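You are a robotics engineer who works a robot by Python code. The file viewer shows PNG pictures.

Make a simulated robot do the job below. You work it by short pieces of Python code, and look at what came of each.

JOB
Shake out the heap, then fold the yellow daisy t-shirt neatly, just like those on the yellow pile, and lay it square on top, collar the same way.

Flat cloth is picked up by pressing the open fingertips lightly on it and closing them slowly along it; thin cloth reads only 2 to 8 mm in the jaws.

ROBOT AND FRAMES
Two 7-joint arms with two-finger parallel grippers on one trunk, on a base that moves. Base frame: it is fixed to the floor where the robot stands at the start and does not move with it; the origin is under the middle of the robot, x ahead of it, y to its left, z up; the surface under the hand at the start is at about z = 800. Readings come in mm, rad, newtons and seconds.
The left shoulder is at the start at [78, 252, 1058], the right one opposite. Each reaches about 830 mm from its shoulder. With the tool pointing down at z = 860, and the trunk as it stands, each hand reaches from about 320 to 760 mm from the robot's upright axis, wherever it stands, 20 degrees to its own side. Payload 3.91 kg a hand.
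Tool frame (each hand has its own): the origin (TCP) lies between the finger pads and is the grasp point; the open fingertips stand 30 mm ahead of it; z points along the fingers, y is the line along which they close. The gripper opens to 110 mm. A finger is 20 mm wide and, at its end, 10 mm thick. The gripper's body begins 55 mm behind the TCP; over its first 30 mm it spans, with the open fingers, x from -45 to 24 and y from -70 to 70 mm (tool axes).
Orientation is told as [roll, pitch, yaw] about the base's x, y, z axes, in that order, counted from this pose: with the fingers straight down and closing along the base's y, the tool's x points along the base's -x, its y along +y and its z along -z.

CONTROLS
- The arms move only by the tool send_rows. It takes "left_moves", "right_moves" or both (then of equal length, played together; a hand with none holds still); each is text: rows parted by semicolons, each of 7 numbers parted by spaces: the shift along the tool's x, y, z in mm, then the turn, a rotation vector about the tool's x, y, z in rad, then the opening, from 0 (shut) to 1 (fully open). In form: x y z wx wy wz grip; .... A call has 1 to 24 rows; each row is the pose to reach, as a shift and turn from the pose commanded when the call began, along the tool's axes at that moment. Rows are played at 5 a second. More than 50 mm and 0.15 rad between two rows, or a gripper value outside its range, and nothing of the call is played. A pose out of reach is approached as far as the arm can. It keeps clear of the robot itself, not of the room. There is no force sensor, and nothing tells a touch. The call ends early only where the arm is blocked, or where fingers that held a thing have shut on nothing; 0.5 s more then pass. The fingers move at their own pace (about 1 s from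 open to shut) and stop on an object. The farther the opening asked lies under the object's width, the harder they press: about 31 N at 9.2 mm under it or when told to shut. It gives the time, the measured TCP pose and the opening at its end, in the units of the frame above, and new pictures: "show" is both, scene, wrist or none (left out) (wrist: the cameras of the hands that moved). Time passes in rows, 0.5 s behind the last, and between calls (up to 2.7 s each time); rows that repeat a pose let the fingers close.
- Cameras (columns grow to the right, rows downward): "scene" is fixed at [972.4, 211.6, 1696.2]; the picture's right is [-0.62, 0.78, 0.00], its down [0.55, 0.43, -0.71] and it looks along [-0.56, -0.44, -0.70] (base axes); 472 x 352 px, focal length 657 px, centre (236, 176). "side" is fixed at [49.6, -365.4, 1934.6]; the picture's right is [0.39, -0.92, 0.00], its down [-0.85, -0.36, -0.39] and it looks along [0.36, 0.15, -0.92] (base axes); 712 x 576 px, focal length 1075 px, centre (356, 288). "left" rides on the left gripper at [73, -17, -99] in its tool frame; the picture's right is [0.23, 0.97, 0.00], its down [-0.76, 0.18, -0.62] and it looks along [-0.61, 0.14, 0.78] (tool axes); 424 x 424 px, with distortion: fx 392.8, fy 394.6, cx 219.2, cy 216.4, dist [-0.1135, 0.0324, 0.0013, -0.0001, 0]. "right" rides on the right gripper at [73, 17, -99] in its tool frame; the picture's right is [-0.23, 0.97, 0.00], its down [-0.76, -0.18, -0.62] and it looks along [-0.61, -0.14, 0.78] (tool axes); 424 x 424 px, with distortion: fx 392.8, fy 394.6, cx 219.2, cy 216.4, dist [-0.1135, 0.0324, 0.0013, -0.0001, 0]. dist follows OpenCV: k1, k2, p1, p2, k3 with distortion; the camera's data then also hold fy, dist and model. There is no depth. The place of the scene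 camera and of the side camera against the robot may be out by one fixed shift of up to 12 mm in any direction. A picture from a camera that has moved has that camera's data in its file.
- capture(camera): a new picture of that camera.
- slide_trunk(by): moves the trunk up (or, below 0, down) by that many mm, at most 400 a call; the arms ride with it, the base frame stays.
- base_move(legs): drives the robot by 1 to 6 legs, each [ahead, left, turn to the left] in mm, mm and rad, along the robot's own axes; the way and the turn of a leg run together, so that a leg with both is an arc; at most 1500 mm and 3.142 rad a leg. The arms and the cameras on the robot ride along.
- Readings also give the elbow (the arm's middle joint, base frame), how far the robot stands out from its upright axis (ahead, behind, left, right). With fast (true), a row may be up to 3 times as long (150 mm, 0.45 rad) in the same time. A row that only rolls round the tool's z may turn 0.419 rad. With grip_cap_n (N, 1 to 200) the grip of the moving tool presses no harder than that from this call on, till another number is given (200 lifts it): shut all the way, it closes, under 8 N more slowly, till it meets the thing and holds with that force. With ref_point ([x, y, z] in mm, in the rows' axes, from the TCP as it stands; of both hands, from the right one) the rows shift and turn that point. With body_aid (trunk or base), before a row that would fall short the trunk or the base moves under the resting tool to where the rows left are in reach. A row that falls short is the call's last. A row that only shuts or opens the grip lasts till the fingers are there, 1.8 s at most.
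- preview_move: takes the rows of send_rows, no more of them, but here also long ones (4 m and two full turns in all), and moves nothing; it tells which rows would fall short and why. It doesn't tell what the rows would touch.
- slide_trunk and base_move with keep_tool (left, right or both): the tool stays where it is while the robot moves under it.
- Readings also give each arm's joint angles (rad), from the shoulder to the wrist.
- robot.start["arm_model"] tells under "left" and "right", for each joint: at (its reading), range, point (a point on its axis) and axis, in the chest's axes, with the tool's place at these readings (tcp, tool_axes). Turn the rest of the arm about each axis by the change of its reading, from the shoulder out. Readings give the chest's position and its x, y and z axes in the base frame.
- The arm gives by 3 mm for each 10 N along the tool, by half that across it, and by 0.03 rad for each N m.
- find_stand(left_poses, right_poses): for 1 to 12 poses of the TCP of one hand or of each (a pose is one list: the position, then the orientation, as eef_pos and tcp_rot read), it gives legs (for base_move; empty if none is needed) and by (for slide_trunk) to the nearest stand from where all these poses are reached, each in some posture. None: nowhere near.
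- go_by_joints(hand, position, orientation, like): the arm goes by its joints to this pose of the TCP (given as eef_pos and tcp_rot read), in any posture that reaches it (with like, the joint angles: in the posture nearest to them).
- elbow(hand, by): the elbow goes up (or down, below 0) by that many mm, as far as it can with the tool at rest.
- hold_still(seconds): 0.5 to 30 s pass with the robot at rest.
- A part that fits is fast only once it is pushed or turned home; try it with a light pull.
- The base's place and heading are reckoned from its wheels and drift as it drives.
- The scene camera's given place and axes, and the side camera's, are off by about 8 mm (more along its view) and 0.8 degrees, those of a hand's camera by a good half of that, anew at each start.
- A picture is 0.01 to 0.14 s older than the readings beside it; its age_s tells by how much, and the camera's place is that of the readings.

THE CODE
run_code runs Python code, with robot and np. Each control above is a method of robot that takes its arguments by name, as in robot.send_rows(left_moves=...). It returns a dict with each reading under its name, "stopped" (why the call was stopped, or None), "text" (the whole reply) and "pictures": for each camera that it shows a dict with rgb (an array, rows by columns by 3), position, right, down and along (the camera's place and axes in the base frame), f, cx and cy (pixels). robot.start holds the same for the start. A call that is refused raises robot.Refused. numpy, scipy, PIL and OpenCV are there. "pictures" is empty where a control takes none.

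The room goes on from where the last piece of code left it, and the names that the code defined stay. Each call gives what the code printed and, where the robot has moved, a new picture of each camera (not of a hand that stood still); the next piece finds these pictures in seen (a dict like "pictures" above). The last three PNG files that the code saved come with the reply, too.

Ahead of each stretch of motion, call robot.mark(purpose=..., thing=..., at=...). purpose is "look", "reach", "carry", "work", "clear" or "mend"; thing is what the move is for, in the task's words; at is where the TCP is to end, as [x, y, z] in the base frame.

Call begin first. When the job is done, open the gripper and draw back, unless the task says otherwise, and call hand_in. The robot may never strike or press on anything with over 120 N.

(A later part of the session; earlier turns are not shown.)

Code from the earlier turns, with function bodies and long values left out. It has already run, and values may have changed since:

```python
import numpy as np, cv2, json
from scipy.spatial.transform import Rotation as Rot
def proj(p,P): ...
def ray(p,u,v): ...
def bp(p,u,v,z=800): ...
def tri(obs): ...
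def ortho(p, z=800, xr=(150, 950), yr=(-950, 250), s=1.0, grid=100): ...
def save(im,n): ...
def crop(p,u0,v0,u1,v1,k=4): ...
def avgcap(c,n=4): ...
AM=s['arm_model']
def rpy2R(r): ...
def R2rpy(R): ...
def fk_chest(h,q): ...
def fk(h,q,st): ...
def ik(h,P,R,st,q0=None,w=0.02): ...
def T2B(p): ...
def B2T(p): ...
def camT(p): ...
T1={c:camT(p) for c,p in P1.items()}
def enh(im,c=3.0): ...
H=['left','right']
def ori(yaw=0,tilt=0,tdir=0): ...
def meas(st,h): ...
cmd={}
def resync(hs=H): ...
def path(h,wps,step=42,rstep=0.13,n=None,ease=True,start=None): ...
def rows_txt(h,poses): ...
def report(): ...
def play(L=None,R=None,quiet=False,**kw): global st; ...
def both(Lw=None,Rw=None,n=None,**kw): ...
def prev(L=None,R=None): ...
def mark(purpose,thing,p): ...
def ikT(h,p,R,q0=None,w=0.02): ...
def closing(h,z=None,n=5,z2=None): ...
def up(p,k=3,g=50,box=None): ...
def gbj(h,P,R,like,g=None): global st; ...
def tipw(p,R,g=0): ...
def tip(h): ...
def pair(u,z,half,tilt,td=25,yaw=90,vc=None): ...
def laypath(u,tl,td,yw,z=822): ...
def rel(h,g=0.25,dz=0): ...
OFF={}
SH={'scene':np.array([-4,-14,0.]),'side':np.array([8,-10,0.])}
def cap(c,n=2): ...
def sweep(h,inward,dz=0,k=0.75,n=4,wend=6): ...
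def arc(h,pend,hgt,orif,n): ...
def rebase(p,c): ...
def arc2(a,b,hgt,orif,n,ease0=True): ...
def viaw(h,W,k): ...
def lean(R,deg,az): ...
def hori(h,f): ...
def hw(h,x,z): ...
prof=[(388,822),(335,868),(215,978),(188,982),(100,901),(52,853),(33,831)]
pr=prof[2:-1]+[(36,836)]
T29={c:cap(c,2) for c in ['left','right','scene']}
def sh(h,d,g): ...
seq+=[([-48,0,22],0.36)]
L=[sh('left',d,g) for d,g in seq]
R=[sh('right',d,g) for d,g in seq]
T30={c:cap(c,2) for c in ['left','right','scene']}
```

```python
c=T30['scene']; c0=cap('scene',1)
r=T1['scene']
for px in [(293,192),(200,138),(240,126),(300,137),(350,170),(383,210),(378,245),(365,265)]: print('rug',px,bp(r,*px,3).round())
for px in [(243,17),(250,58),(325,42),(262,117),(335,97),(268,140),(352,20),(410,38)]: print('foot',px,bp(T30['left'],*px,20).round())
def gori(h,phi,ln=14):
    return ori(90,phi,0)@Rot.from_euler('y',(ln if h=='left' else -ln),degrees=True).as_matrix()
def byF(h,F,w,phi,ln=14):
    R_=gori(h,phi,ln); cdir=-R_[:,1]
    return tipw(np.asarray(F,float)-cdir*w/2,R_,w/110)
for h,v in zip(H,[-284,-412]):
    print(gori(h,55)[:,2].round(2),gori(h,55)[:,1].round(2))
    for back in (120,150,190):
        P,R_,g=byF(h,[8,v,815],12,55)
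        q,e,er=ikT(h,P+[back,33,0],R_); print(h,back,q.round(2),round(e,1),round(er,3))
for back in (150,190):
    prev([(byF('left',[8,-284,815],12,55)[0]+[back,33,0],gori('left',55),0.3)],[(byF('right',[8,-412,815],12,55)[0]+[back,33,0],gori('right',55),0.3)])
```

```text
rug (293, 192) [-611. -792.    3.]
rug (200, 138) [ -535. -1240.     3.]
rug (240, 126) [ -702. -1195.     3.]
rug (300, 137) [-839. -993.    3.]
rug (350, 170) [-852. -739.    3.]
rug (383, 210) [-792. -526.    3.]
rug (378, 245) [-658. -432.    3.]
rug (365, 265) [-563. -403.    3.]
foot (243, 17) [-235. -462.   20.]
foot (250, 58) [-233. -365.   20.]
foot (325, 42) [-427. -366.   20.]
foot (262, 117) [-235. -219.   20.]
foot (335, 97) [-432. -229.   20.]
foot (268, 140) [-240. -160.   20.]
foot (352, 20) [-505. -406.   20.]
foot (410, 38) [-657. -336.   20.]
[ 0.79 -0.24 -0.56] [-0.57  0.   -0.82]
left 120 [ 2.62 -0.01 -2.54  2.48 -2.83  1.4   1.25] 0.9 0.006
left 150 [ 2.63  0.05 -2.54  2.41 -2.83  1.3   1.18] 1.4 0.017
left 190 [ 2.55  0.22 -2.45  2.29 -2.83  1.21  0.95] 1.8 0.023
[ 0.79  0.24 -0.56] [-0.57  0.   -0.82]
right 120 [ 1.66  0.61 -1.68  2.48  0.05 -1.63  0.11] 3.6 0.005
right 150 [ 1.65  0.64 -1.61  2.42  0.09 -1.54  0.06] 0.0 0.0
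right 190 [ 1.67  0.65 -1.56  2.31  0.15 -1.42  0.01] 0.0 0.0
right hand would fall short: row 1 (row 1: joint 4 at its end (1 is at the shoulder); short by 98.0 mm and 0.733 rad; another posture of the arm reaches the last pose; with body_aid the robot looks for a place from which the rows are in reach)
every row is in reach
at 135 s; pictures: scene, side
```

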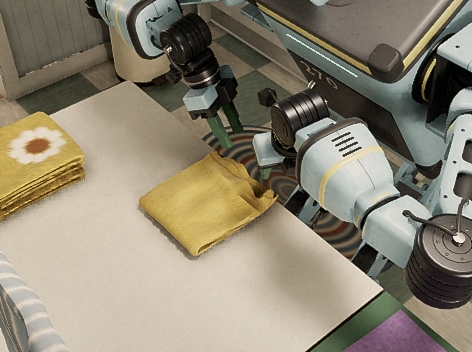

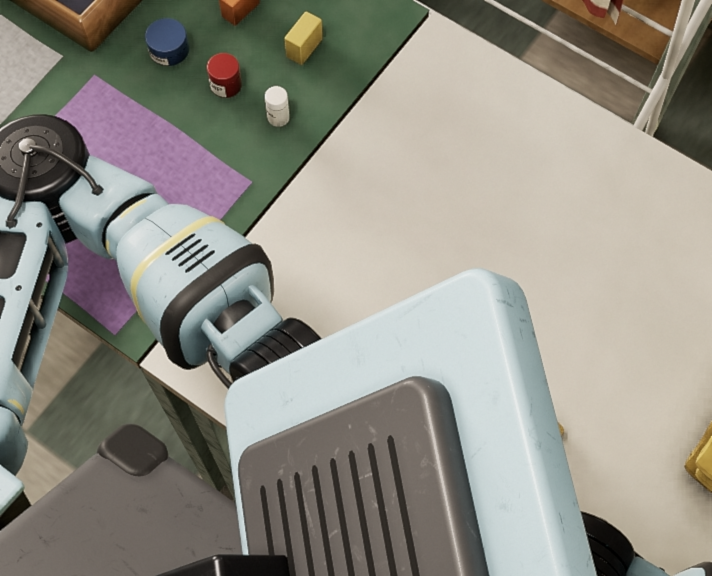

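```python
mark('reach','collar end of the folded t-shirt',[-20,-412,830])
st=robot.base_move(legs=[[-215,-33,-0.004]],keep_tool='both')
print(st['text'][:700]); report()
T31={c:cap(c,2) for c in ['left','right','scene']}
save(np.hstack([ortho(T31[c],820,(-50,230),(-470,-230),2.6,50) for c in ['scene','left','right']]),'c.png')
```

```text
time: 140.1
left_eef_pos: [259.9, -263.9, 885.5]
left_tcp_rot: [0.002, 0.424, 0.943]
left_grip_width: 39.6
left_joint angles: [2.012, 0.534, -1.395, 1.607, -1.332, 1.436, -0.942]
left_elbow: [184.0, 80.9, 1026.2]
right_eef_pos: [234.9, -406.8, 882.2]
right_tcp_rot: [-0.002, -0.42, 1.799]
right_grip_width: 39.1
right_joint angles: [1.986, 0.518, -1.365, 1.59, 1.782, -1.454, -0.949]
right_elbow: [28.2, -691.1, 1019.0]
trunk travel left (down, up): [-321.0, 193.0]
robot x, y, heading: [-267.3, -229.6, -0.2]
stands out: [610.0, 310.0, 470.0, 460.0]
chest position: [-205.2, -243.9, 1069.1]
chest axes: [[0.8267, -0.169, -0.5367], [0.2003, 0.9797, 0.0], [0.5258, -0.1075, 0.8438]]
left at [-1.000e-01 -2.715e+02  8.855e+02] err [8.8 1.1 0.1] [-0.003  0.003  0.004] grip 39.6 elbow [-144.   51. 1026.] q [ 2.01  0.53 -1.4   1.61 -1.33  1.44 -0.94]
right at [   4.4 -416.6  882.2] err [ 9.3  1.4 -0.2] [ 0.001 -0.002  0.002] grip 39.1 elbow [-140. -737. 1019.] q [ 1.99  0.52 -1.36  1.59  1.78 -1.45 -0.95]
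t 140.1 chest [-460. -346. 1069.] stopped None
at 140 s; pictures: scene, right, left, side, c.png
```

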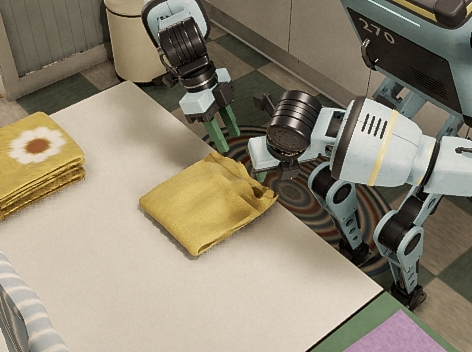

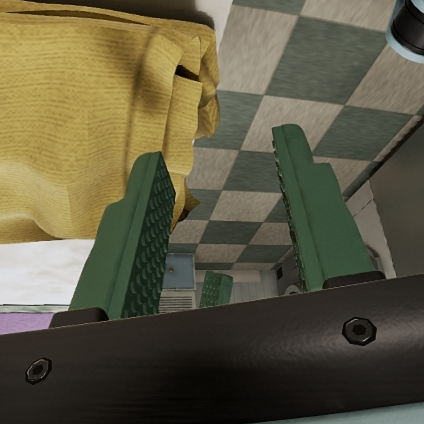

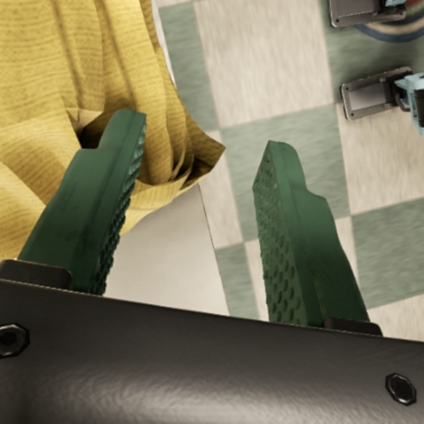

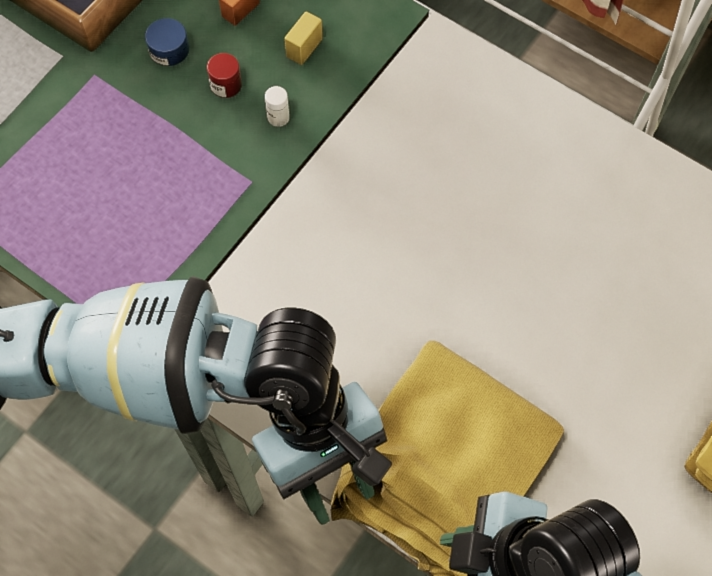

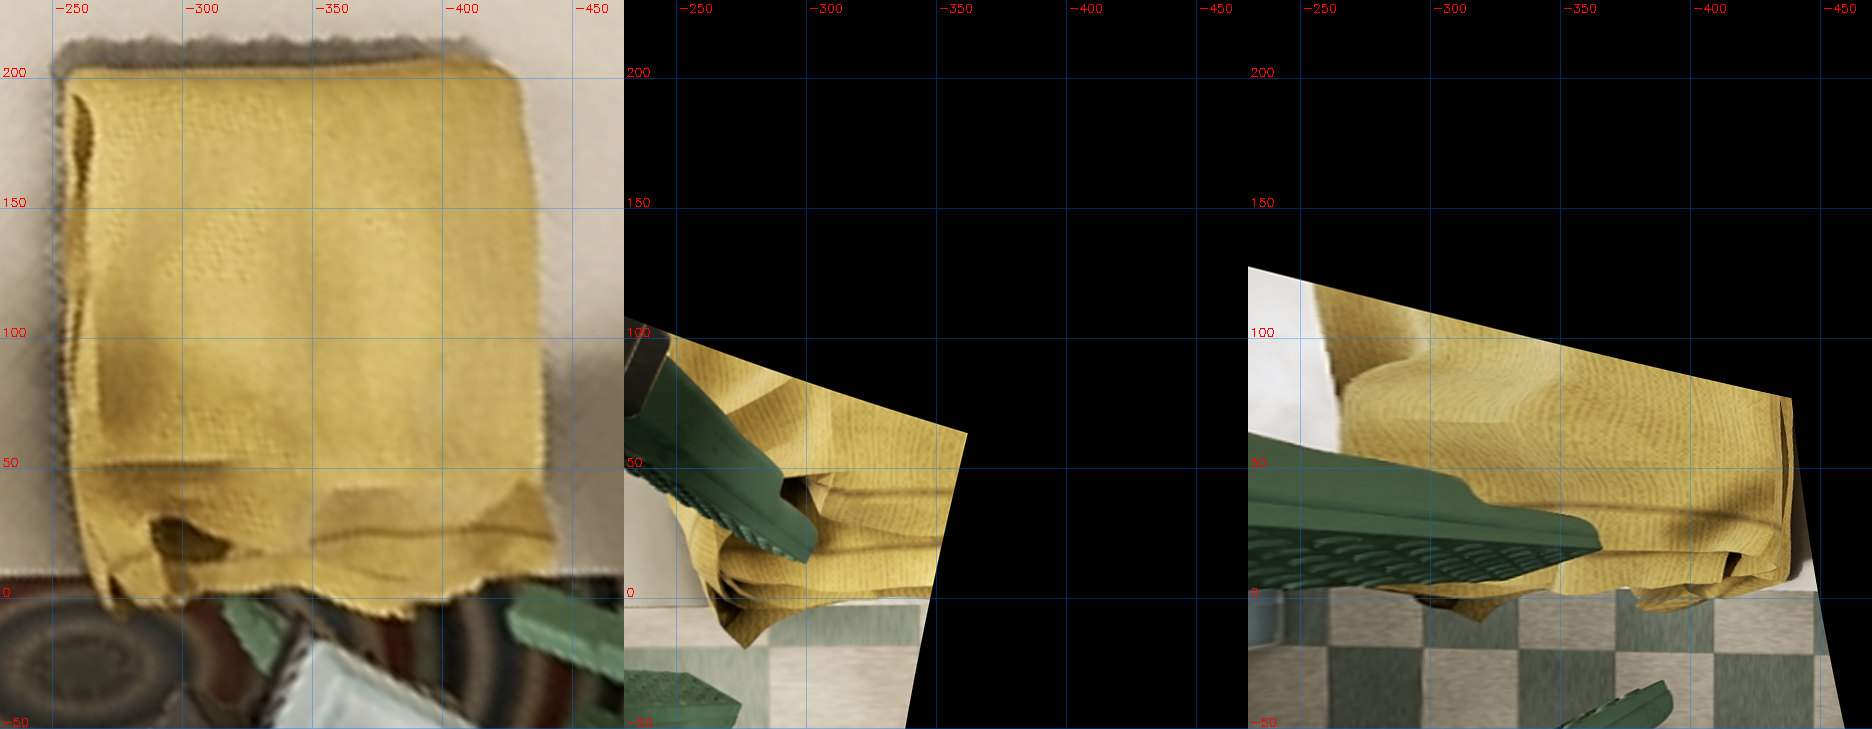

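```python
resync()
T31['side']=cap('side',3)
save(ortho(T31['side'],825,(-50,240),(-480,-220),4,50),'c.png')
VL,VR=-283,-410
def wl(h,F,w,phi,ln=14): return byF(h,[F[0],VL if h=='left' else VR,F[1]],w,phi,ln)
Wf=lambda h:[wl(h,[14,856],56,25,18),wl(h,[20,850],84,55),wl(h,[33,840],84,55)]
L,R=both(Wf('left'),Wf('right'),step=25); print(len(L))
prev(L+[wl('left',[34,815],84,55),wl('left',[5,815],40,55),wl('left',[5,815],12,55)],R+[wl('right',[38,813],84,55),wl('right',[8,813],40,55),wl('right',[8,813],12,55)])
for x in L:
    p,R_,g=x; t=p+30*R_[:,2]; print((t+g*55*R_[:,1]).round(),(t-g*55*R_[:,1]).round())
```

```text
11
left hand would fall short: row 10, 11, 12, 13 (row 10: joint 5 at its end (1 is at the shoulder); short by 4.0 mm and 0.035 rad; another posture of the arm reaches the last pose; with body_aid the robot looks for a place from which the rows are in reach)
[ -26. -276.  857.] [  12. -291.  859.]
[ -31. -277.  853.] [  12. -290.  859.]
[ -34. -279.  848.] [  12. -289.  858.]
[ -36. -281.  842.] [  12. -287.  857.]
[ -37. -282.  836.] [  13. -284.  856.]
[ -37. -283.  828.] [  15. -283.  856.]
[ -36. -283.  818.] [  18. -283.  856.]
[ -34. -283.  806.] [  19. -283.  855.]
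[ -31. -283.  792.] [  20. -283.  852.]
[ -24. -283.  777.] [  24. -283.  846.]
[ -15. -283.  771.] [  33. -283.  840.]
at 140 s; pictures: scene, side, c.png
```

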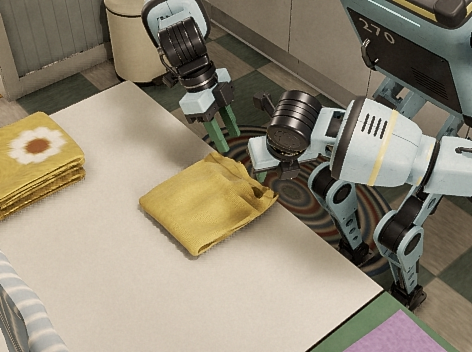

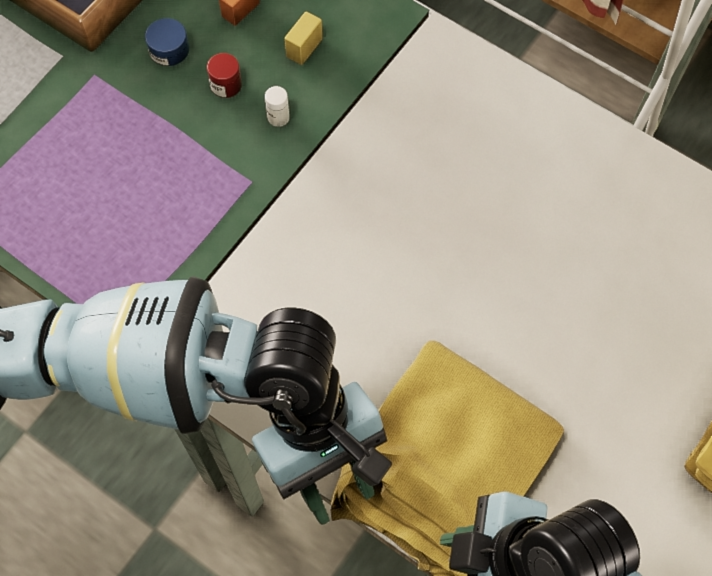

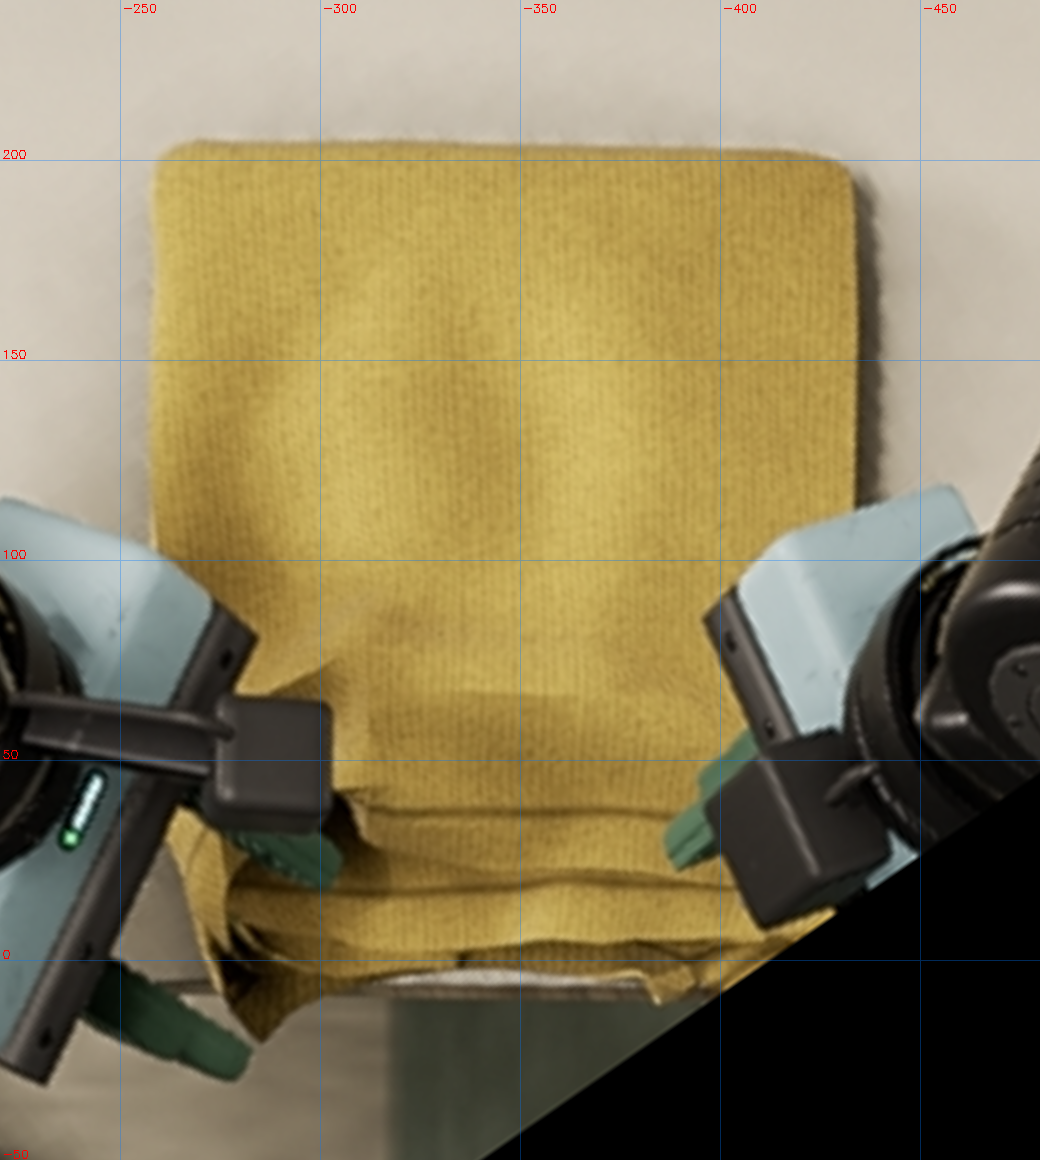

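```python
report()
```

```text
left at [-1.000e-01 -2.715e+02  8.855e+02] err [0. 0. 0.] [0. 0. 0.] grip 39.6 elbow [-144.   51. 1026.] q [ 2.01  0.53 -1.4   1.61 -1.33  1.44 -0.94]
right at [   4.4 -416.6  882.2] err [0. 0. 0.] [0. 0. 0.] grip 39.1 elbow [-140. -737. 1019.] q [ 1.99  0.52 -1.36  1.59  1.78 -1.45 -0.95]
t 140.1 chest [-460. -346. 1069.] stopped None
at 140 s; pictures: none, as the robot has not moved
```

```python
ps=cap('scene',3); pd=cap('side',3); pl=cap('left',2); pr=cap('right',2)
save(up(pd,2),'a.png'); save(up(ps,3),'b.png'); save(np.hstack([up(pl,2),up(pr,2)]),'c.png')
for h in H:
    print(h,[ (np.round(j['range'],2).tolist()) for j in robot.start['arm_model'][h]['joints']] if 'joints' in robot.start['arm_model'][h] else robot.start['arm_model'][h].keys())
```

```text
left dict_keys(['at', 'range', 'point', 'axis', 'slides', 'tcp', 'tool_axes'])
right dict_keys(['at', 'range', 'point', 'axis', 'slides', 'tcp', 'tool_axes'])
at 140 s; pictures: a.png, b.png, c.png
```

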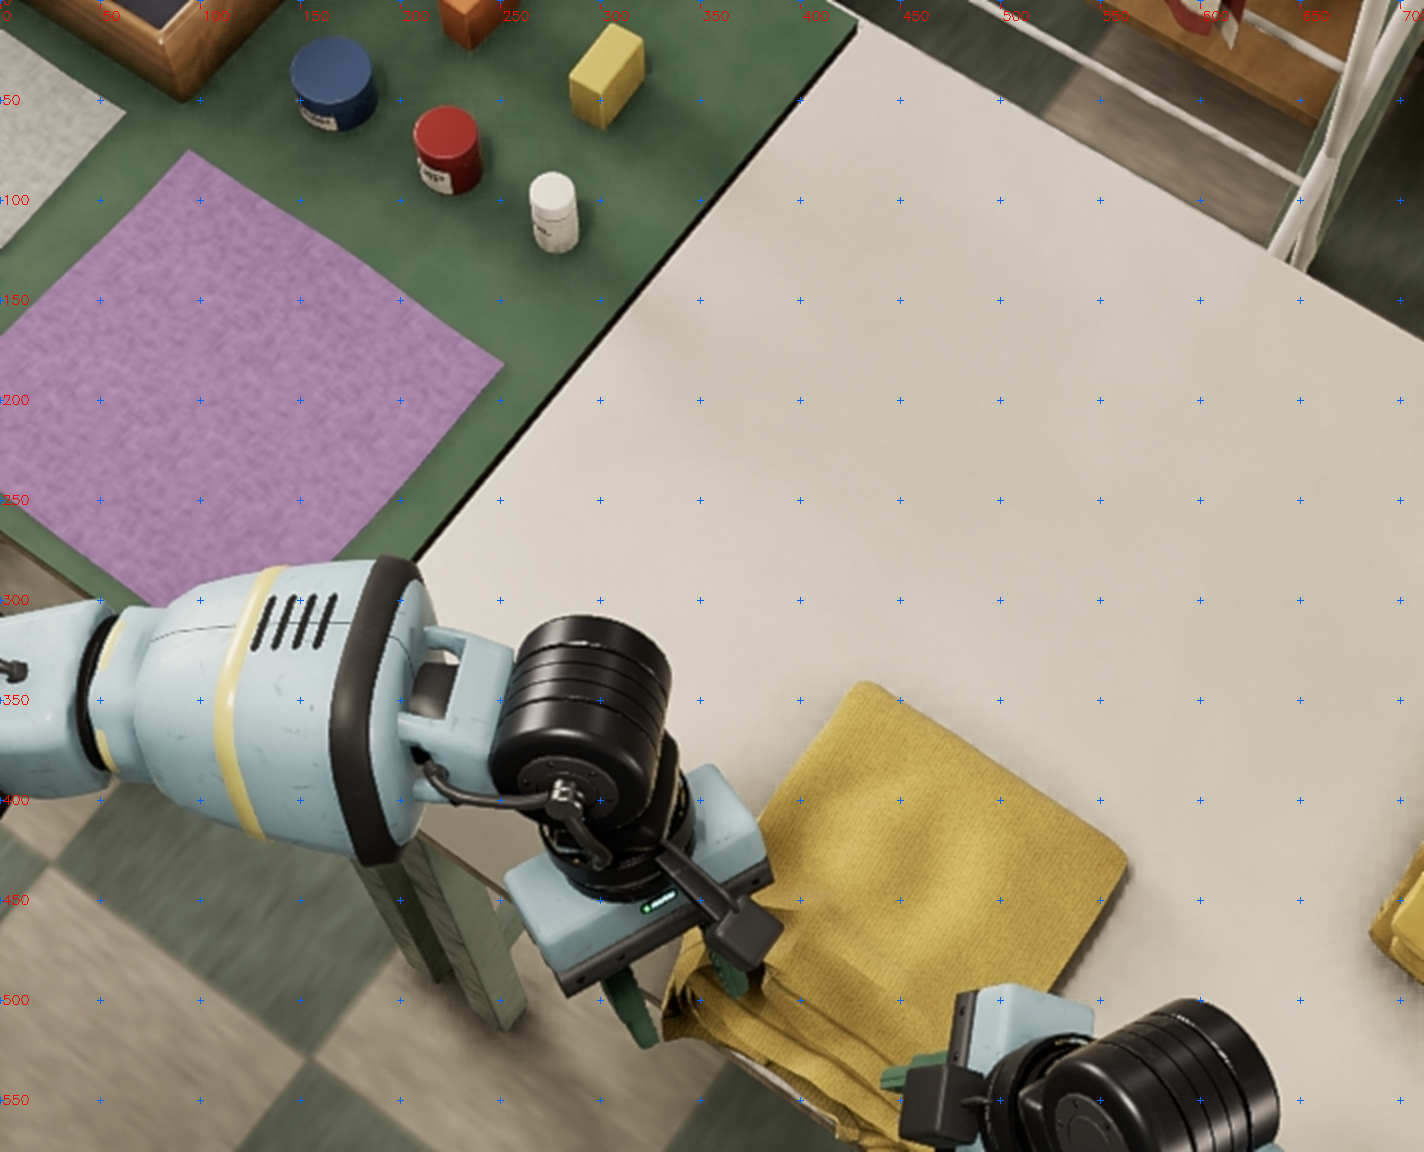

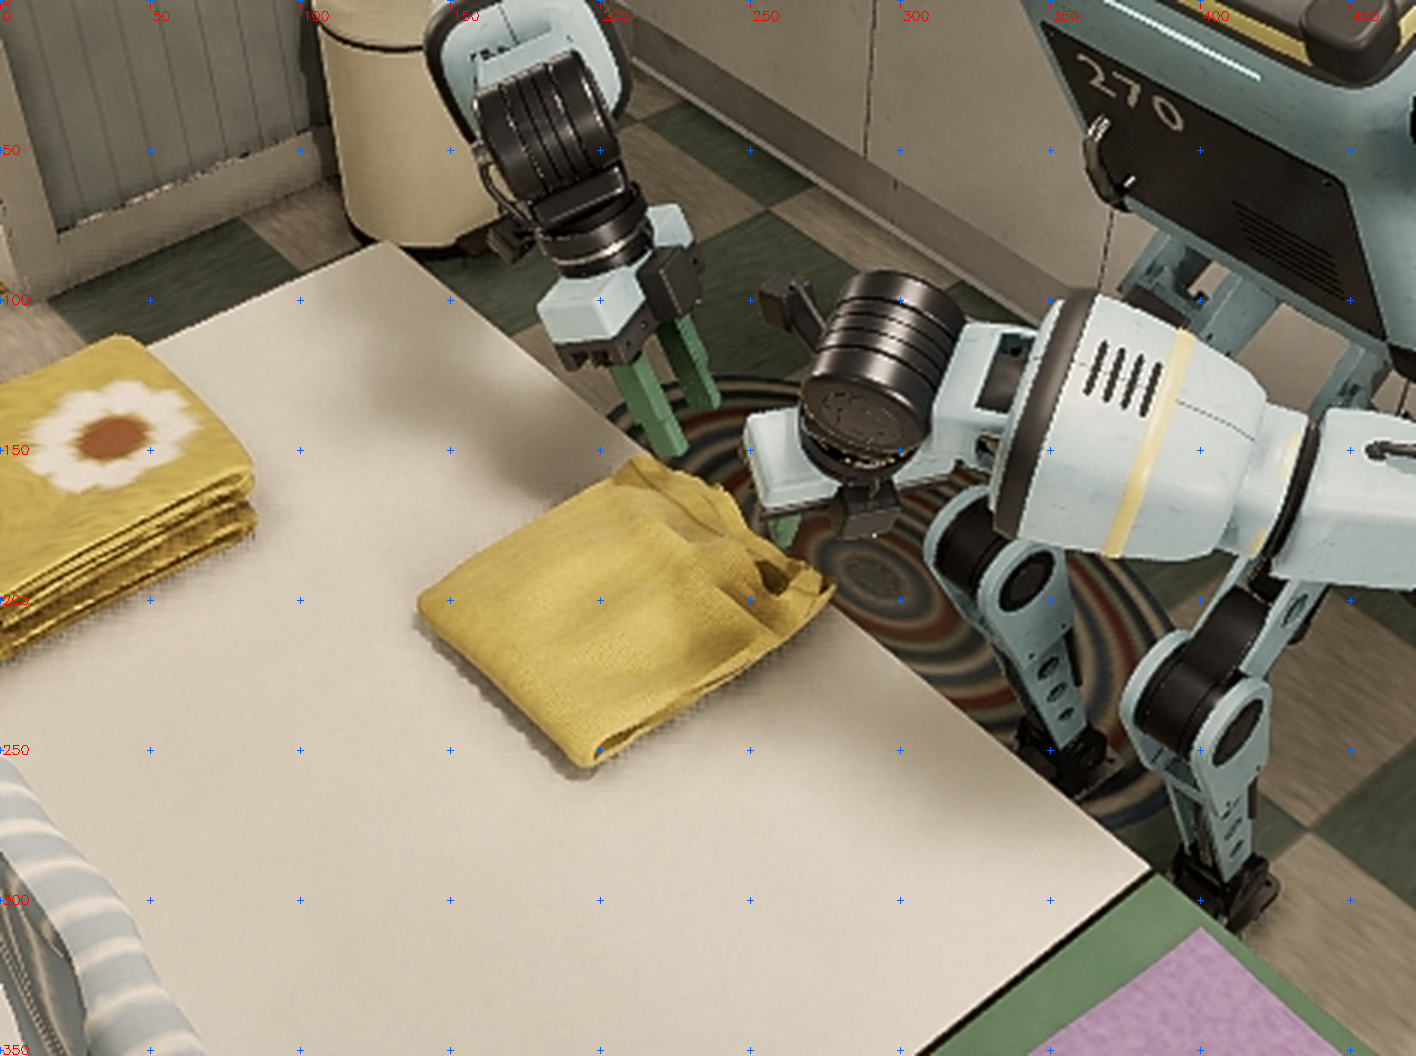

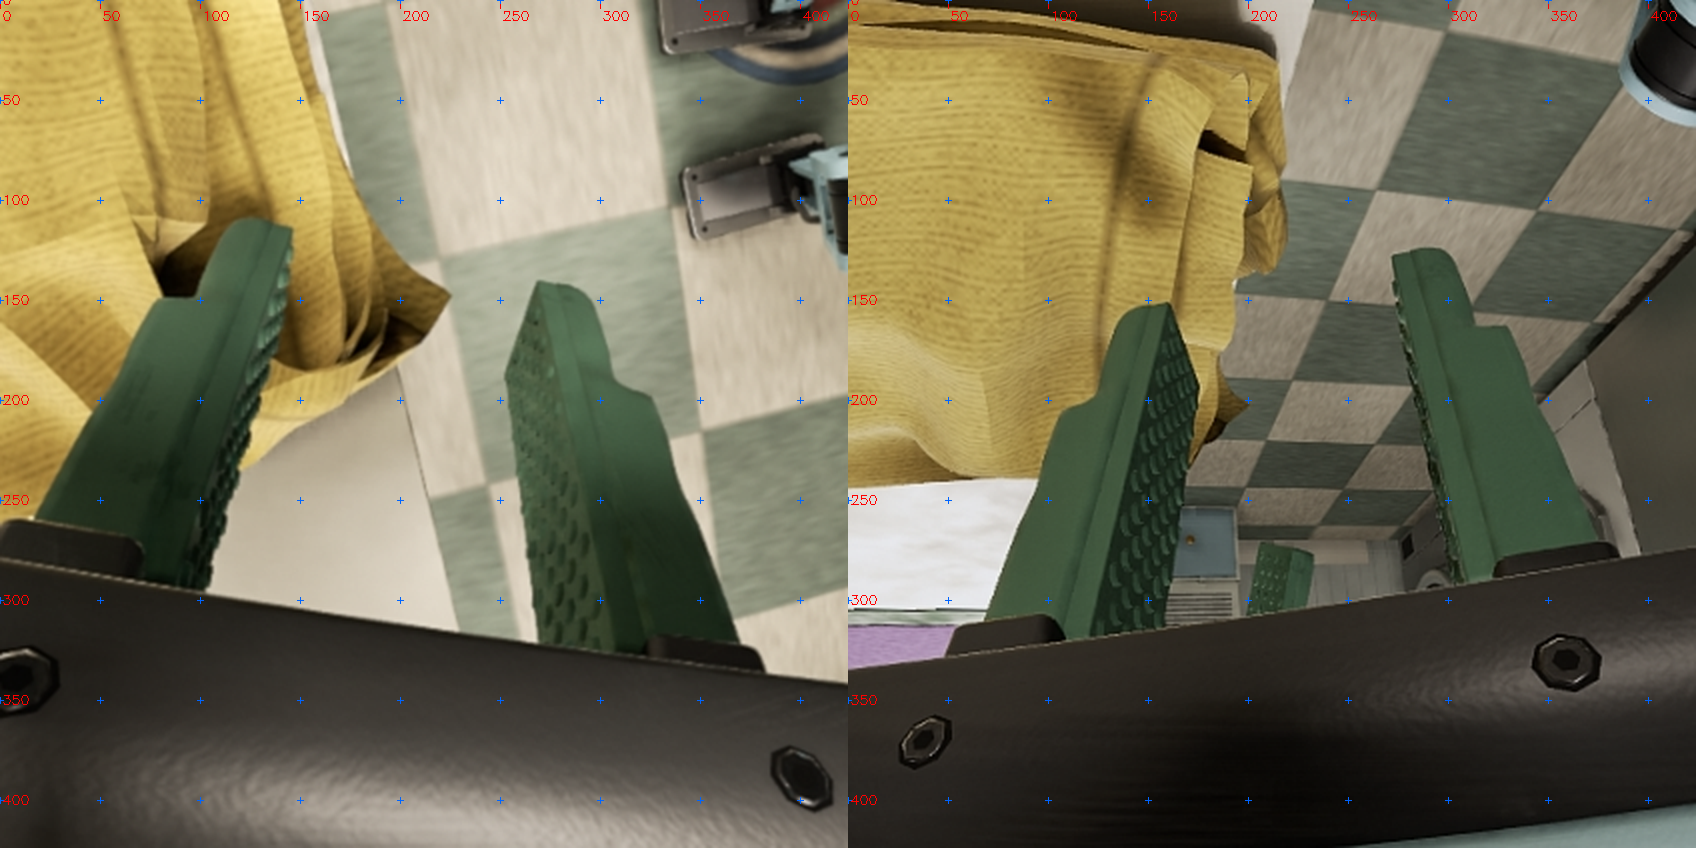

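```python
for h in H: print(h,np.round(AM[h]['range'],2).tolist())
for phi in [40,45,50,55,60]:
  for ln in [8,14,20,26]:
    s=f'phi {phi} ln {ln} '
    for h in H:
        q=np.array(st[h+'_joint angles'])
        for (p,R_,g) in path(h,[wl(h,[14,856],56,25,18),wl(h,[20,850],84,phi,ln),wl(h,[34,815],84,phi,ln),wl(h,[6,815],84,phi,ln)]):
            q,e1,e2=ikT(h,p,R_,q)
        el=fk(h,q,st)[2]
        s+=f' | {h[0]} {np.round(q,2)} e {e1:.1f} {e2:.3f}'
    print(s)
```

```text
left [[-1.15, 2.97], [-0.4, 2.57], [-2.57, 2.57], [0.03, 2.51], [-2.86, 2.86], [-2.01, 2.01], [-3.0, 3.0]]
right [[-1.15, 2.97], [-0.4, 2.57], [-2.57, 2.57], [0.03, 2.51], [-2.86, 2.86], [-2.01, 2.01], [-3.0, 3.0]]
phi 40 ln 8  | l [ 1.88  0.55 -1.67  2.23 -2.6   1.48  0.13] e 0.0 0.000 | r [ 1.84  0.56 -1.64  2.24  0.53 -1.5   0.1 ] e 0.0 0.000
phi 40 ln 14  | l [ 1.83  0.63 -1.63  2.26 -2.63  1.35  0.07] e 0.0 0.000 | r [ 1.8   0.64 -1.6   2.26  0.51 -1.36  0.05] e 0.0 0.000
phi 40 ln 20  | l [ 1.78  0.7  -1.59  2.27 -2.64  1.21  0.01] e 0.0 0.000 | r [ 1.74  0.71 -1.55  2.27  0.5  -1.22 -0.02] e 0.0 0.000
phi 40 ln 26  | l [ 1.73  0.77 -1.55  2.26 -2.64  1.05 -0.06] e 0.0 0.000 | r [ 1.69  0.78 -1.51  2.27  0.51 -1.07 -0.08] e 0.0 0.000
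phi 45 ln 8  | l [ 1.85  0.55 -1.7   2.25 -2.74  1.5   0.15] e 0.0 0.000 | r [ 1.81  0.56 -1.67  2.25  0.39 -1.51  0.13] e 0.0 0.000
phi 45 ln 14  | l [ 1.8   0.63 -1.66  2.27 -2.77  1.36  0.09] e 0.0 0.000 | r [ 1.76  0.64 -1.63  2.28  0.36 -1.37  0.07] e 0.0 0.000
phi 45 ln 20  | l [ 1.74  0.71 -1.61  2.28 -2.79  1.21  0.03] e 0.0 0.000 | r [ 1.71  0.71 -1.58  2.29  0.35 -1.22  0.01] e 0.0 0.000
phi 45 ln 26  | l [ 1.69  0.77 -1.56  2.28 -2.79  1.05 -0.03] e 0.0 0.000 | r [ 1.65  0.78 -1.53  2.28  0.36 -1.06 -0.06] e 0.0 0.000
phi 50 ln 8  | l [ 1.97  0.51 -1.89  2.25 -2.83  1.48  0.31] e 0.0 0.000 | r [ 1.78  0.55 -1.71  2.26  0.25 -1.53  0.15] e 0.0 0.000
phi 50 ln 14  | l [ 2.41  0.33 -2.36  2.28 -2.83  1.19  0.79] e 0.8 0.010 | r [ 1.73  0.64 -1.66  2.28  0.22 -1.38  0.09] e 0.0 0.000
phi 50 ln 20  | l [ 1.83  0.69 -1.73  2.28 -2.83  1.19  0.1 ] e 4.3 0.054 | r [ 1.67  0.71 -1.6   2.29  0.2  -1.23  0.03] e 0.0 0.000
phi 50 ln 26  | l [ 0.97  0.57 -0.81  2.28 -2.83  1.19 -0.69] e 1.9 0.024 | r [ 1.61  0.78 -1.55  2.29  0.2  -1.06 -0.03] e 0.0 0.000
phi 55 ln 8  | l [ 2.33  0.27 -2.32  2.25 -2.83  1.4   0.78] e 0.0 0.000 | r [ 1.75  0.55 -1.74  2.26  0.11 -1.54  0.16] e 0.0 0.000
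phi 55 ln 14  | l [ 2.54  0.08 -2.54  2.26 -2.83  1.23  1.09] e 4.4 0.054 | r [ 1.7   0.63 -1.69  2.28  0.07 -1.39  0.11] e 0.0 0.000
phi 55 ln 20  | l [ 1.99  0.64 -1.89  2.27 -2.83  1.19  0.22] e 10.1 0.130 | r [ 1.64  0.71 -1.63  2.29  0.05 -1.22  0.05] e 0.0 0.000
phi 55 ln 26  | l [ 0.63  0.21 -0.41  2.26 -2.83  1.19 -1.27] e 5.0 0.064 | r [ 1.57  0.78 -1.56  2.28  0.05 -1.05 -0.01] e 0.0 0.000
phi 60 ln 8  | l [ 2.47  0.03 -2.54  2.24 -2.83  1.41  1.1 ] e 0.6 0.007 | r [ 1.72  0.54 -1.78  2.24 -0.03 -1.55  0.18] e 0.0 0.000
phi 60 ln 14  | l [ 2.5   0.04 -2.54  2.25 -2.83  1.34  1.1 ] e 8.0 0.090 | r [ 1.66  0.63 -1.72  2.26 -0.07 -1.39  0.12] e 0.0 0.000
phi 60 ln 20  | l [ 2.54  0.05 -2.54  2.25 -2.83  1.27  1.09] e 14.7 0.175 | r [ 1.6   0.71 -1.66  2.27 -0.09 -1.22  0.07] e 0.0 0.000
phi 60 ln 26  | l [ 0.4  -0.37 -0.08  2.25 -2.83  1.17 -2.02] e 4.3 0.056 | r [ 1.53  0.78 -1.58  2.27 -0.1  -1.04  0.02] e 0.0 0.000
at 140 s; pictures: none, as the robot has not moved
```

```python
PH=45
Wf=lambda h:[wl(h,[14,856],56,22,18),wl(h,[21,850],90,PH),wl(h,[34 if h=='left' else 38,838],90,PH)]
L,R=both(Wf('left'),Wf('right'))
print(len(L)); 
a={h+'_moves':rows_txt(h,x) for h,x in zip(H,[L,R])}
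pv=robot.preview_move(**a); print(pv['text'])
def FG(h,x):
    p,R_,g=x; t=p+30*R_[:,2]; c=-R_[:,1]; return t+c*g*55, t-c*g*55
for x in L: print([v.round(0) for v in FG('left',x)])
for x in R: print([v.round(0) for v in FG('right',x)])
```

```text
10
every row is in reach
[array([  13., -291.,  858.]), array([ -26., -275.,  857.])]
[array([  13., -290.,  859.]), array([ -30., -277.,  854.])]
[array([  13., -289.,  858.]), array([ -33., -279.,  849.])]
[array([  13., -287.,  857.]), array([ -36., -280.,  844.])]
[array([  14., -284.,  856.]), array([ -37., -282.,  838.])]
[array([  15., -283.,  857.]), array([ -40., -283.,  831.])]
[array([  18., -283.,  857.]), array([ -42., -283.,  820.])]
[array([  19., -283.,  855.]), array([ -44., -283.,  805.])]
[array([  21., -283.,  849.]), array([ -42., -283.,  786.])]
[array([  34., -283.,  838.]), array([ -30., -283.,  774.])]
[array([  16., -398.,  855.]), array([ -22., -414.,  854.])]
[array([  15., -400.,  856.]), array([ -27., -413.,  851.])]
[array([  14., -403.,  856.]), array([ -32., -413.,  847.])]
[array([  14., -405.,  856.]), array([ -35., -412.,  843.])]
[array([  14., -408.,  856.]), array([ -37., -411.,  838.])]
[array([  15., -410.,  857.]), array([ -40., -410.,  831.])]
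[array([  18., -410.,  857.]), array([ -43., -410.,  819.])]
[array([  19., -410.,  854.]), array([ -44., -410.,  803.])]
[array([  23., -410.,  847.]), array([ -40., -410.,  783.])]
[array([  38., -410.,  838.]), array([ -26., -410.,  774.])]
at 140 s; pictures: scene, side
```

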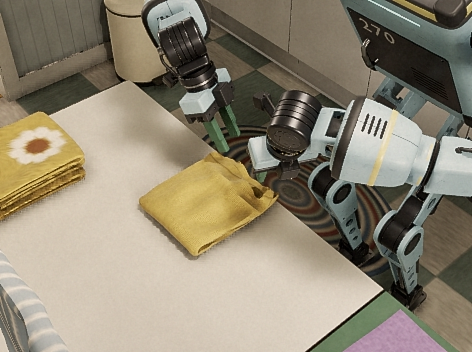

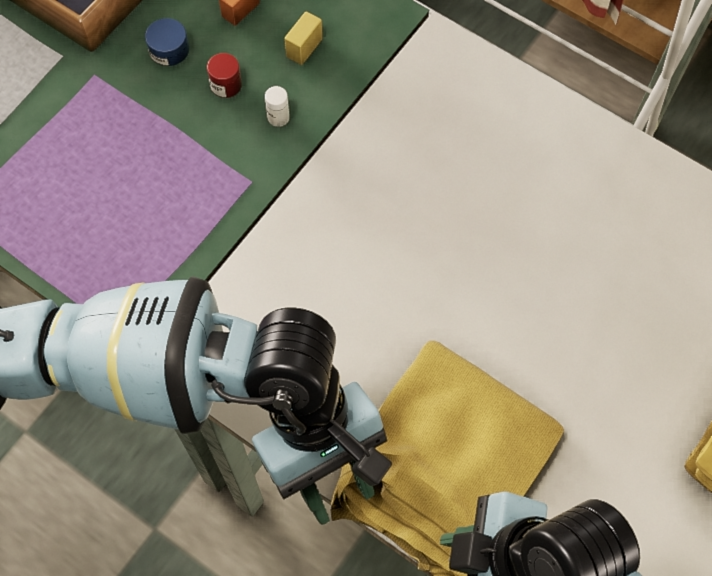

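```python
mark('reach','collar end of the folded daisy t-shirt',wl('left',[34,815],90,PH)[0])
play(L,R)
ps=cap('scene',3); pd=cap('side',3); pl=cap('left',2); pr=cap('right',2)
def edge_ov(p,h,k=2):
    im=up(p,k)
    for uu,col in [(-2 if h=='left' else 2,(255,0,255))]:
        for v in range(-460,-230,5):
            q=proj(p,[uu,v,805.5 if h=='left' else 803])
            if np.all(np.isfinite(q)): cv2.circle(im,(int(q[0]*k),int(q[1]*k)),1,col,-1)
    for x in FG(h,cmd[h]):
        q=proj(p,x)
        if np.all(np.isfinite(q)): cv2.circle(im,(int(q[0]*k),int(q[1]*k)),3,(255,0,0),-1)
    return im
save(up(pd,3,box=(250,300,650,576)),'a.png'); save(up(ps,4,box=(100,80,380,300)),'b.png'); save(np.hstack([edge_ov(pl,'left'),edge_ov(pr,'right')]),'c.png')
```

```text
left at [ -18.  -275.4  826.9] err [0.4 0.4 0.1] [-0.001 -0.    -0.003] grip 90.0 elbow [-165.   77.  989.] q [ 1.91  0.63 -1.68  2.22 -2.67  1.3   0.08]
right at [ -14.2 -417.1  826.6] err [ 0.2  0.1 -0.2] [-0.004  0.001  0.002] grip 90.5 elbow [-166. -770.  979.] q [ 1.86  0.63 -1.63  2.21  0.47 -1.31  0.04]
t 142.5 chest [-459. -346. 1069.] stopped None
at 144 s; pictures: scene, right, left, side, a.png, b.png, c.png
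```

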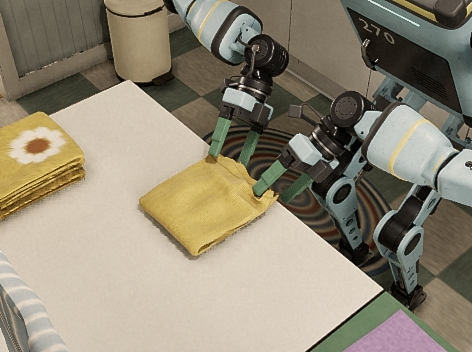

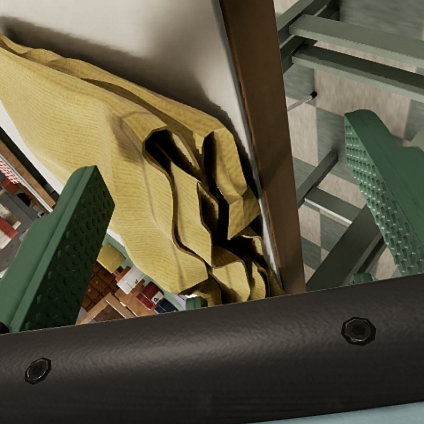

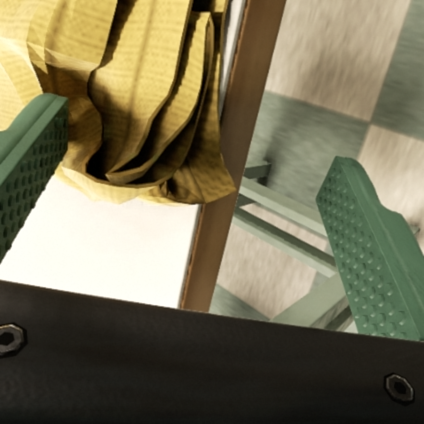

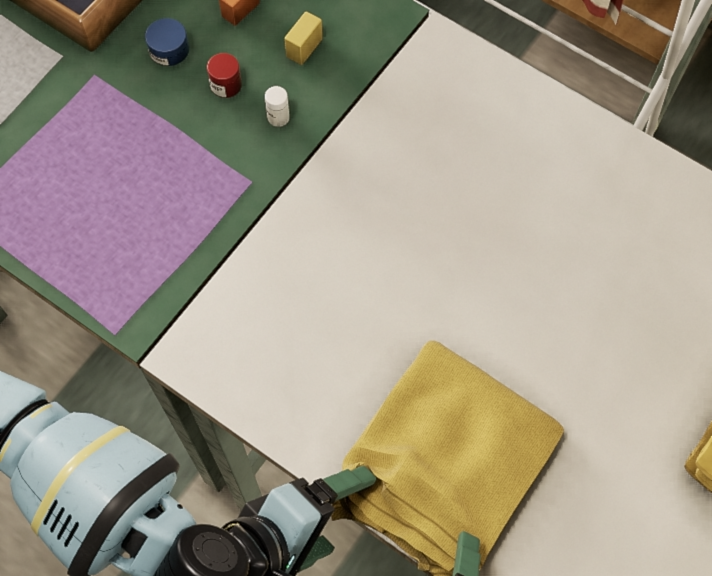

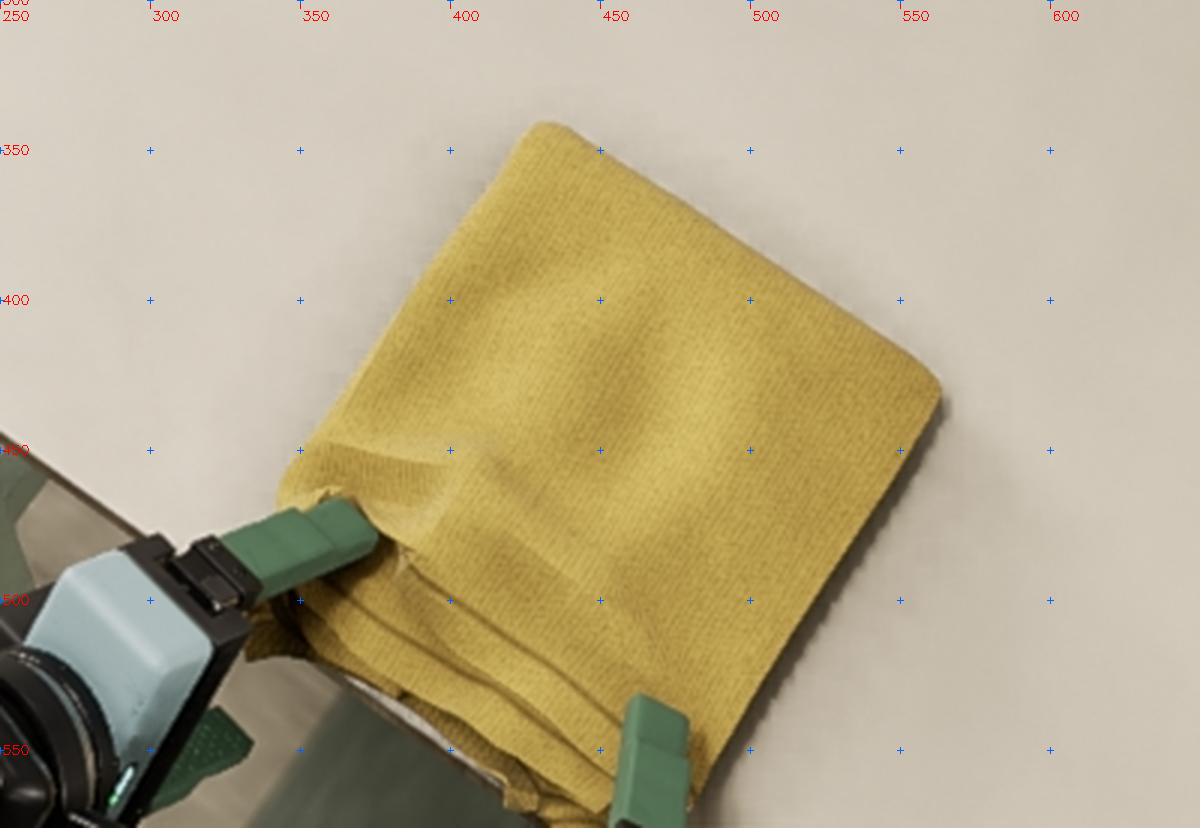

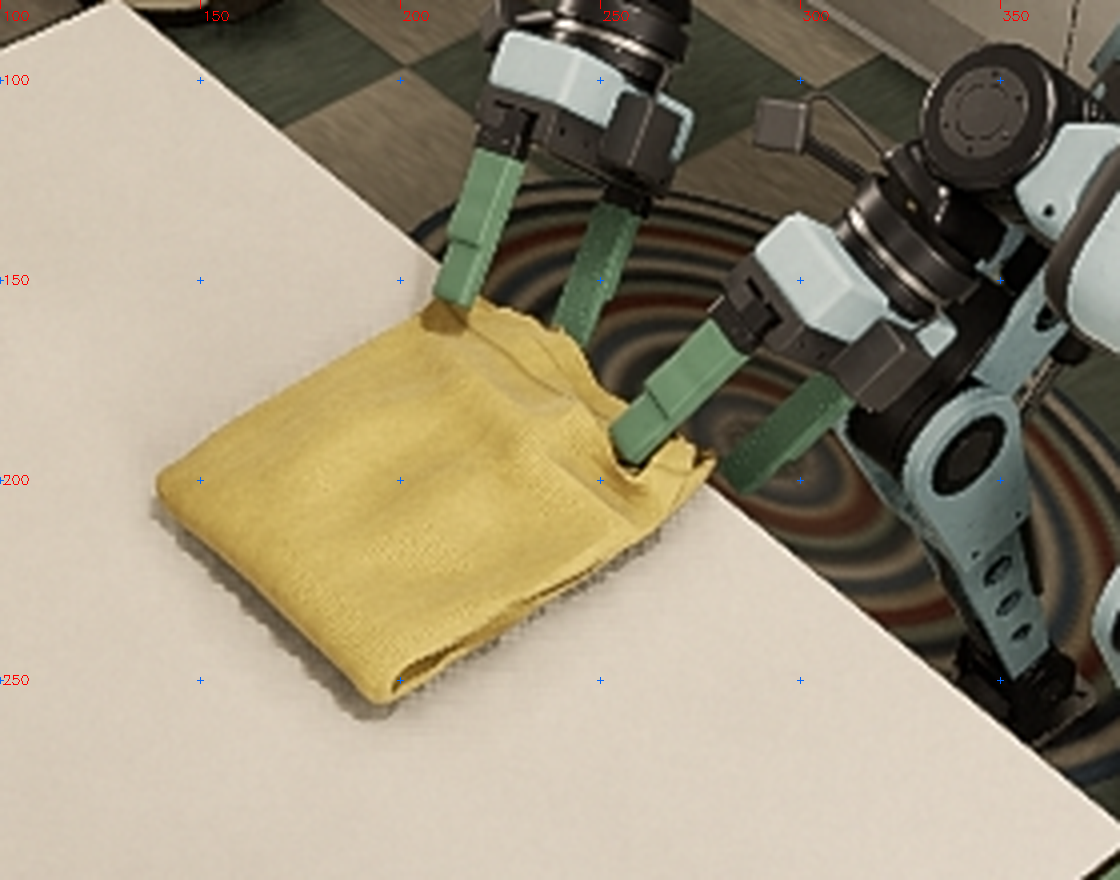

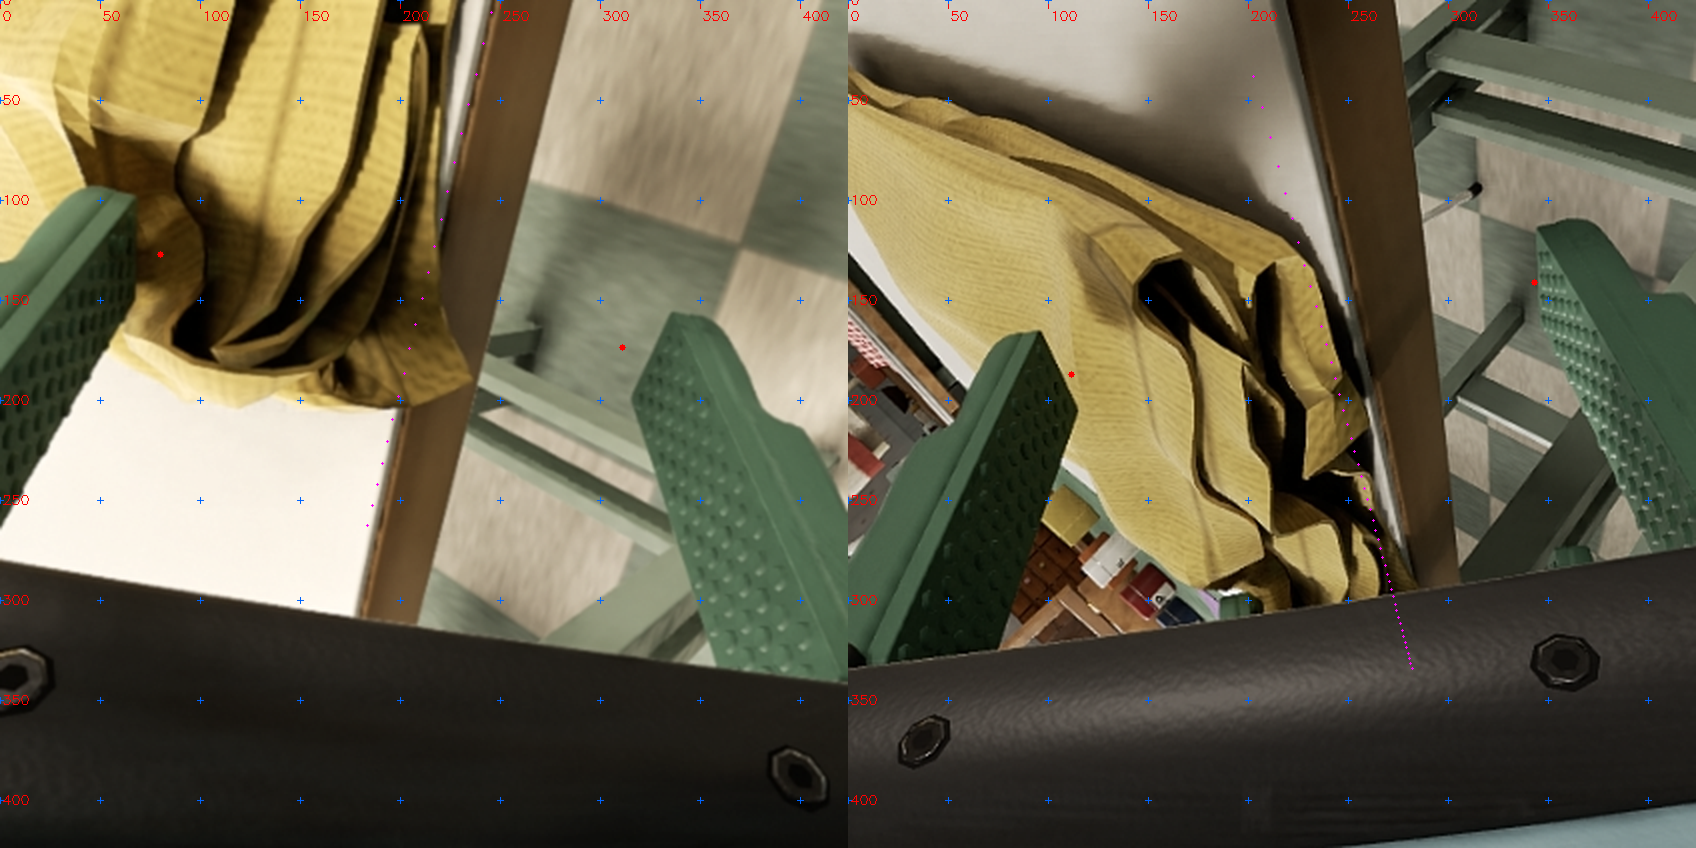

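```python
print(OFF,SH)
save(np.hstack([up(pl,6,10,box=(30,80,100,170)),up(pl,6,10,box=(300,140,370,230)),up(pr,6,10,box=(60,150,130,240)),up(pr,6,10,box=(320,90,390,180))]),'a.png')
save(np.hstack([up(pl,3,20,box=(140,0,320,330)),up(pr,3,20,box=(180,0,360,330))]),'b.png')
```

```text
{'left': array([-18.69699237,  -8.56776347]), 'right': array([3.41636961, 4.88535136])} {'scene': array([ -4., -14.,   0.]), 'side': array([  8., -10.,   0.])}
at 144 s; pictures: a.png, b.png
```

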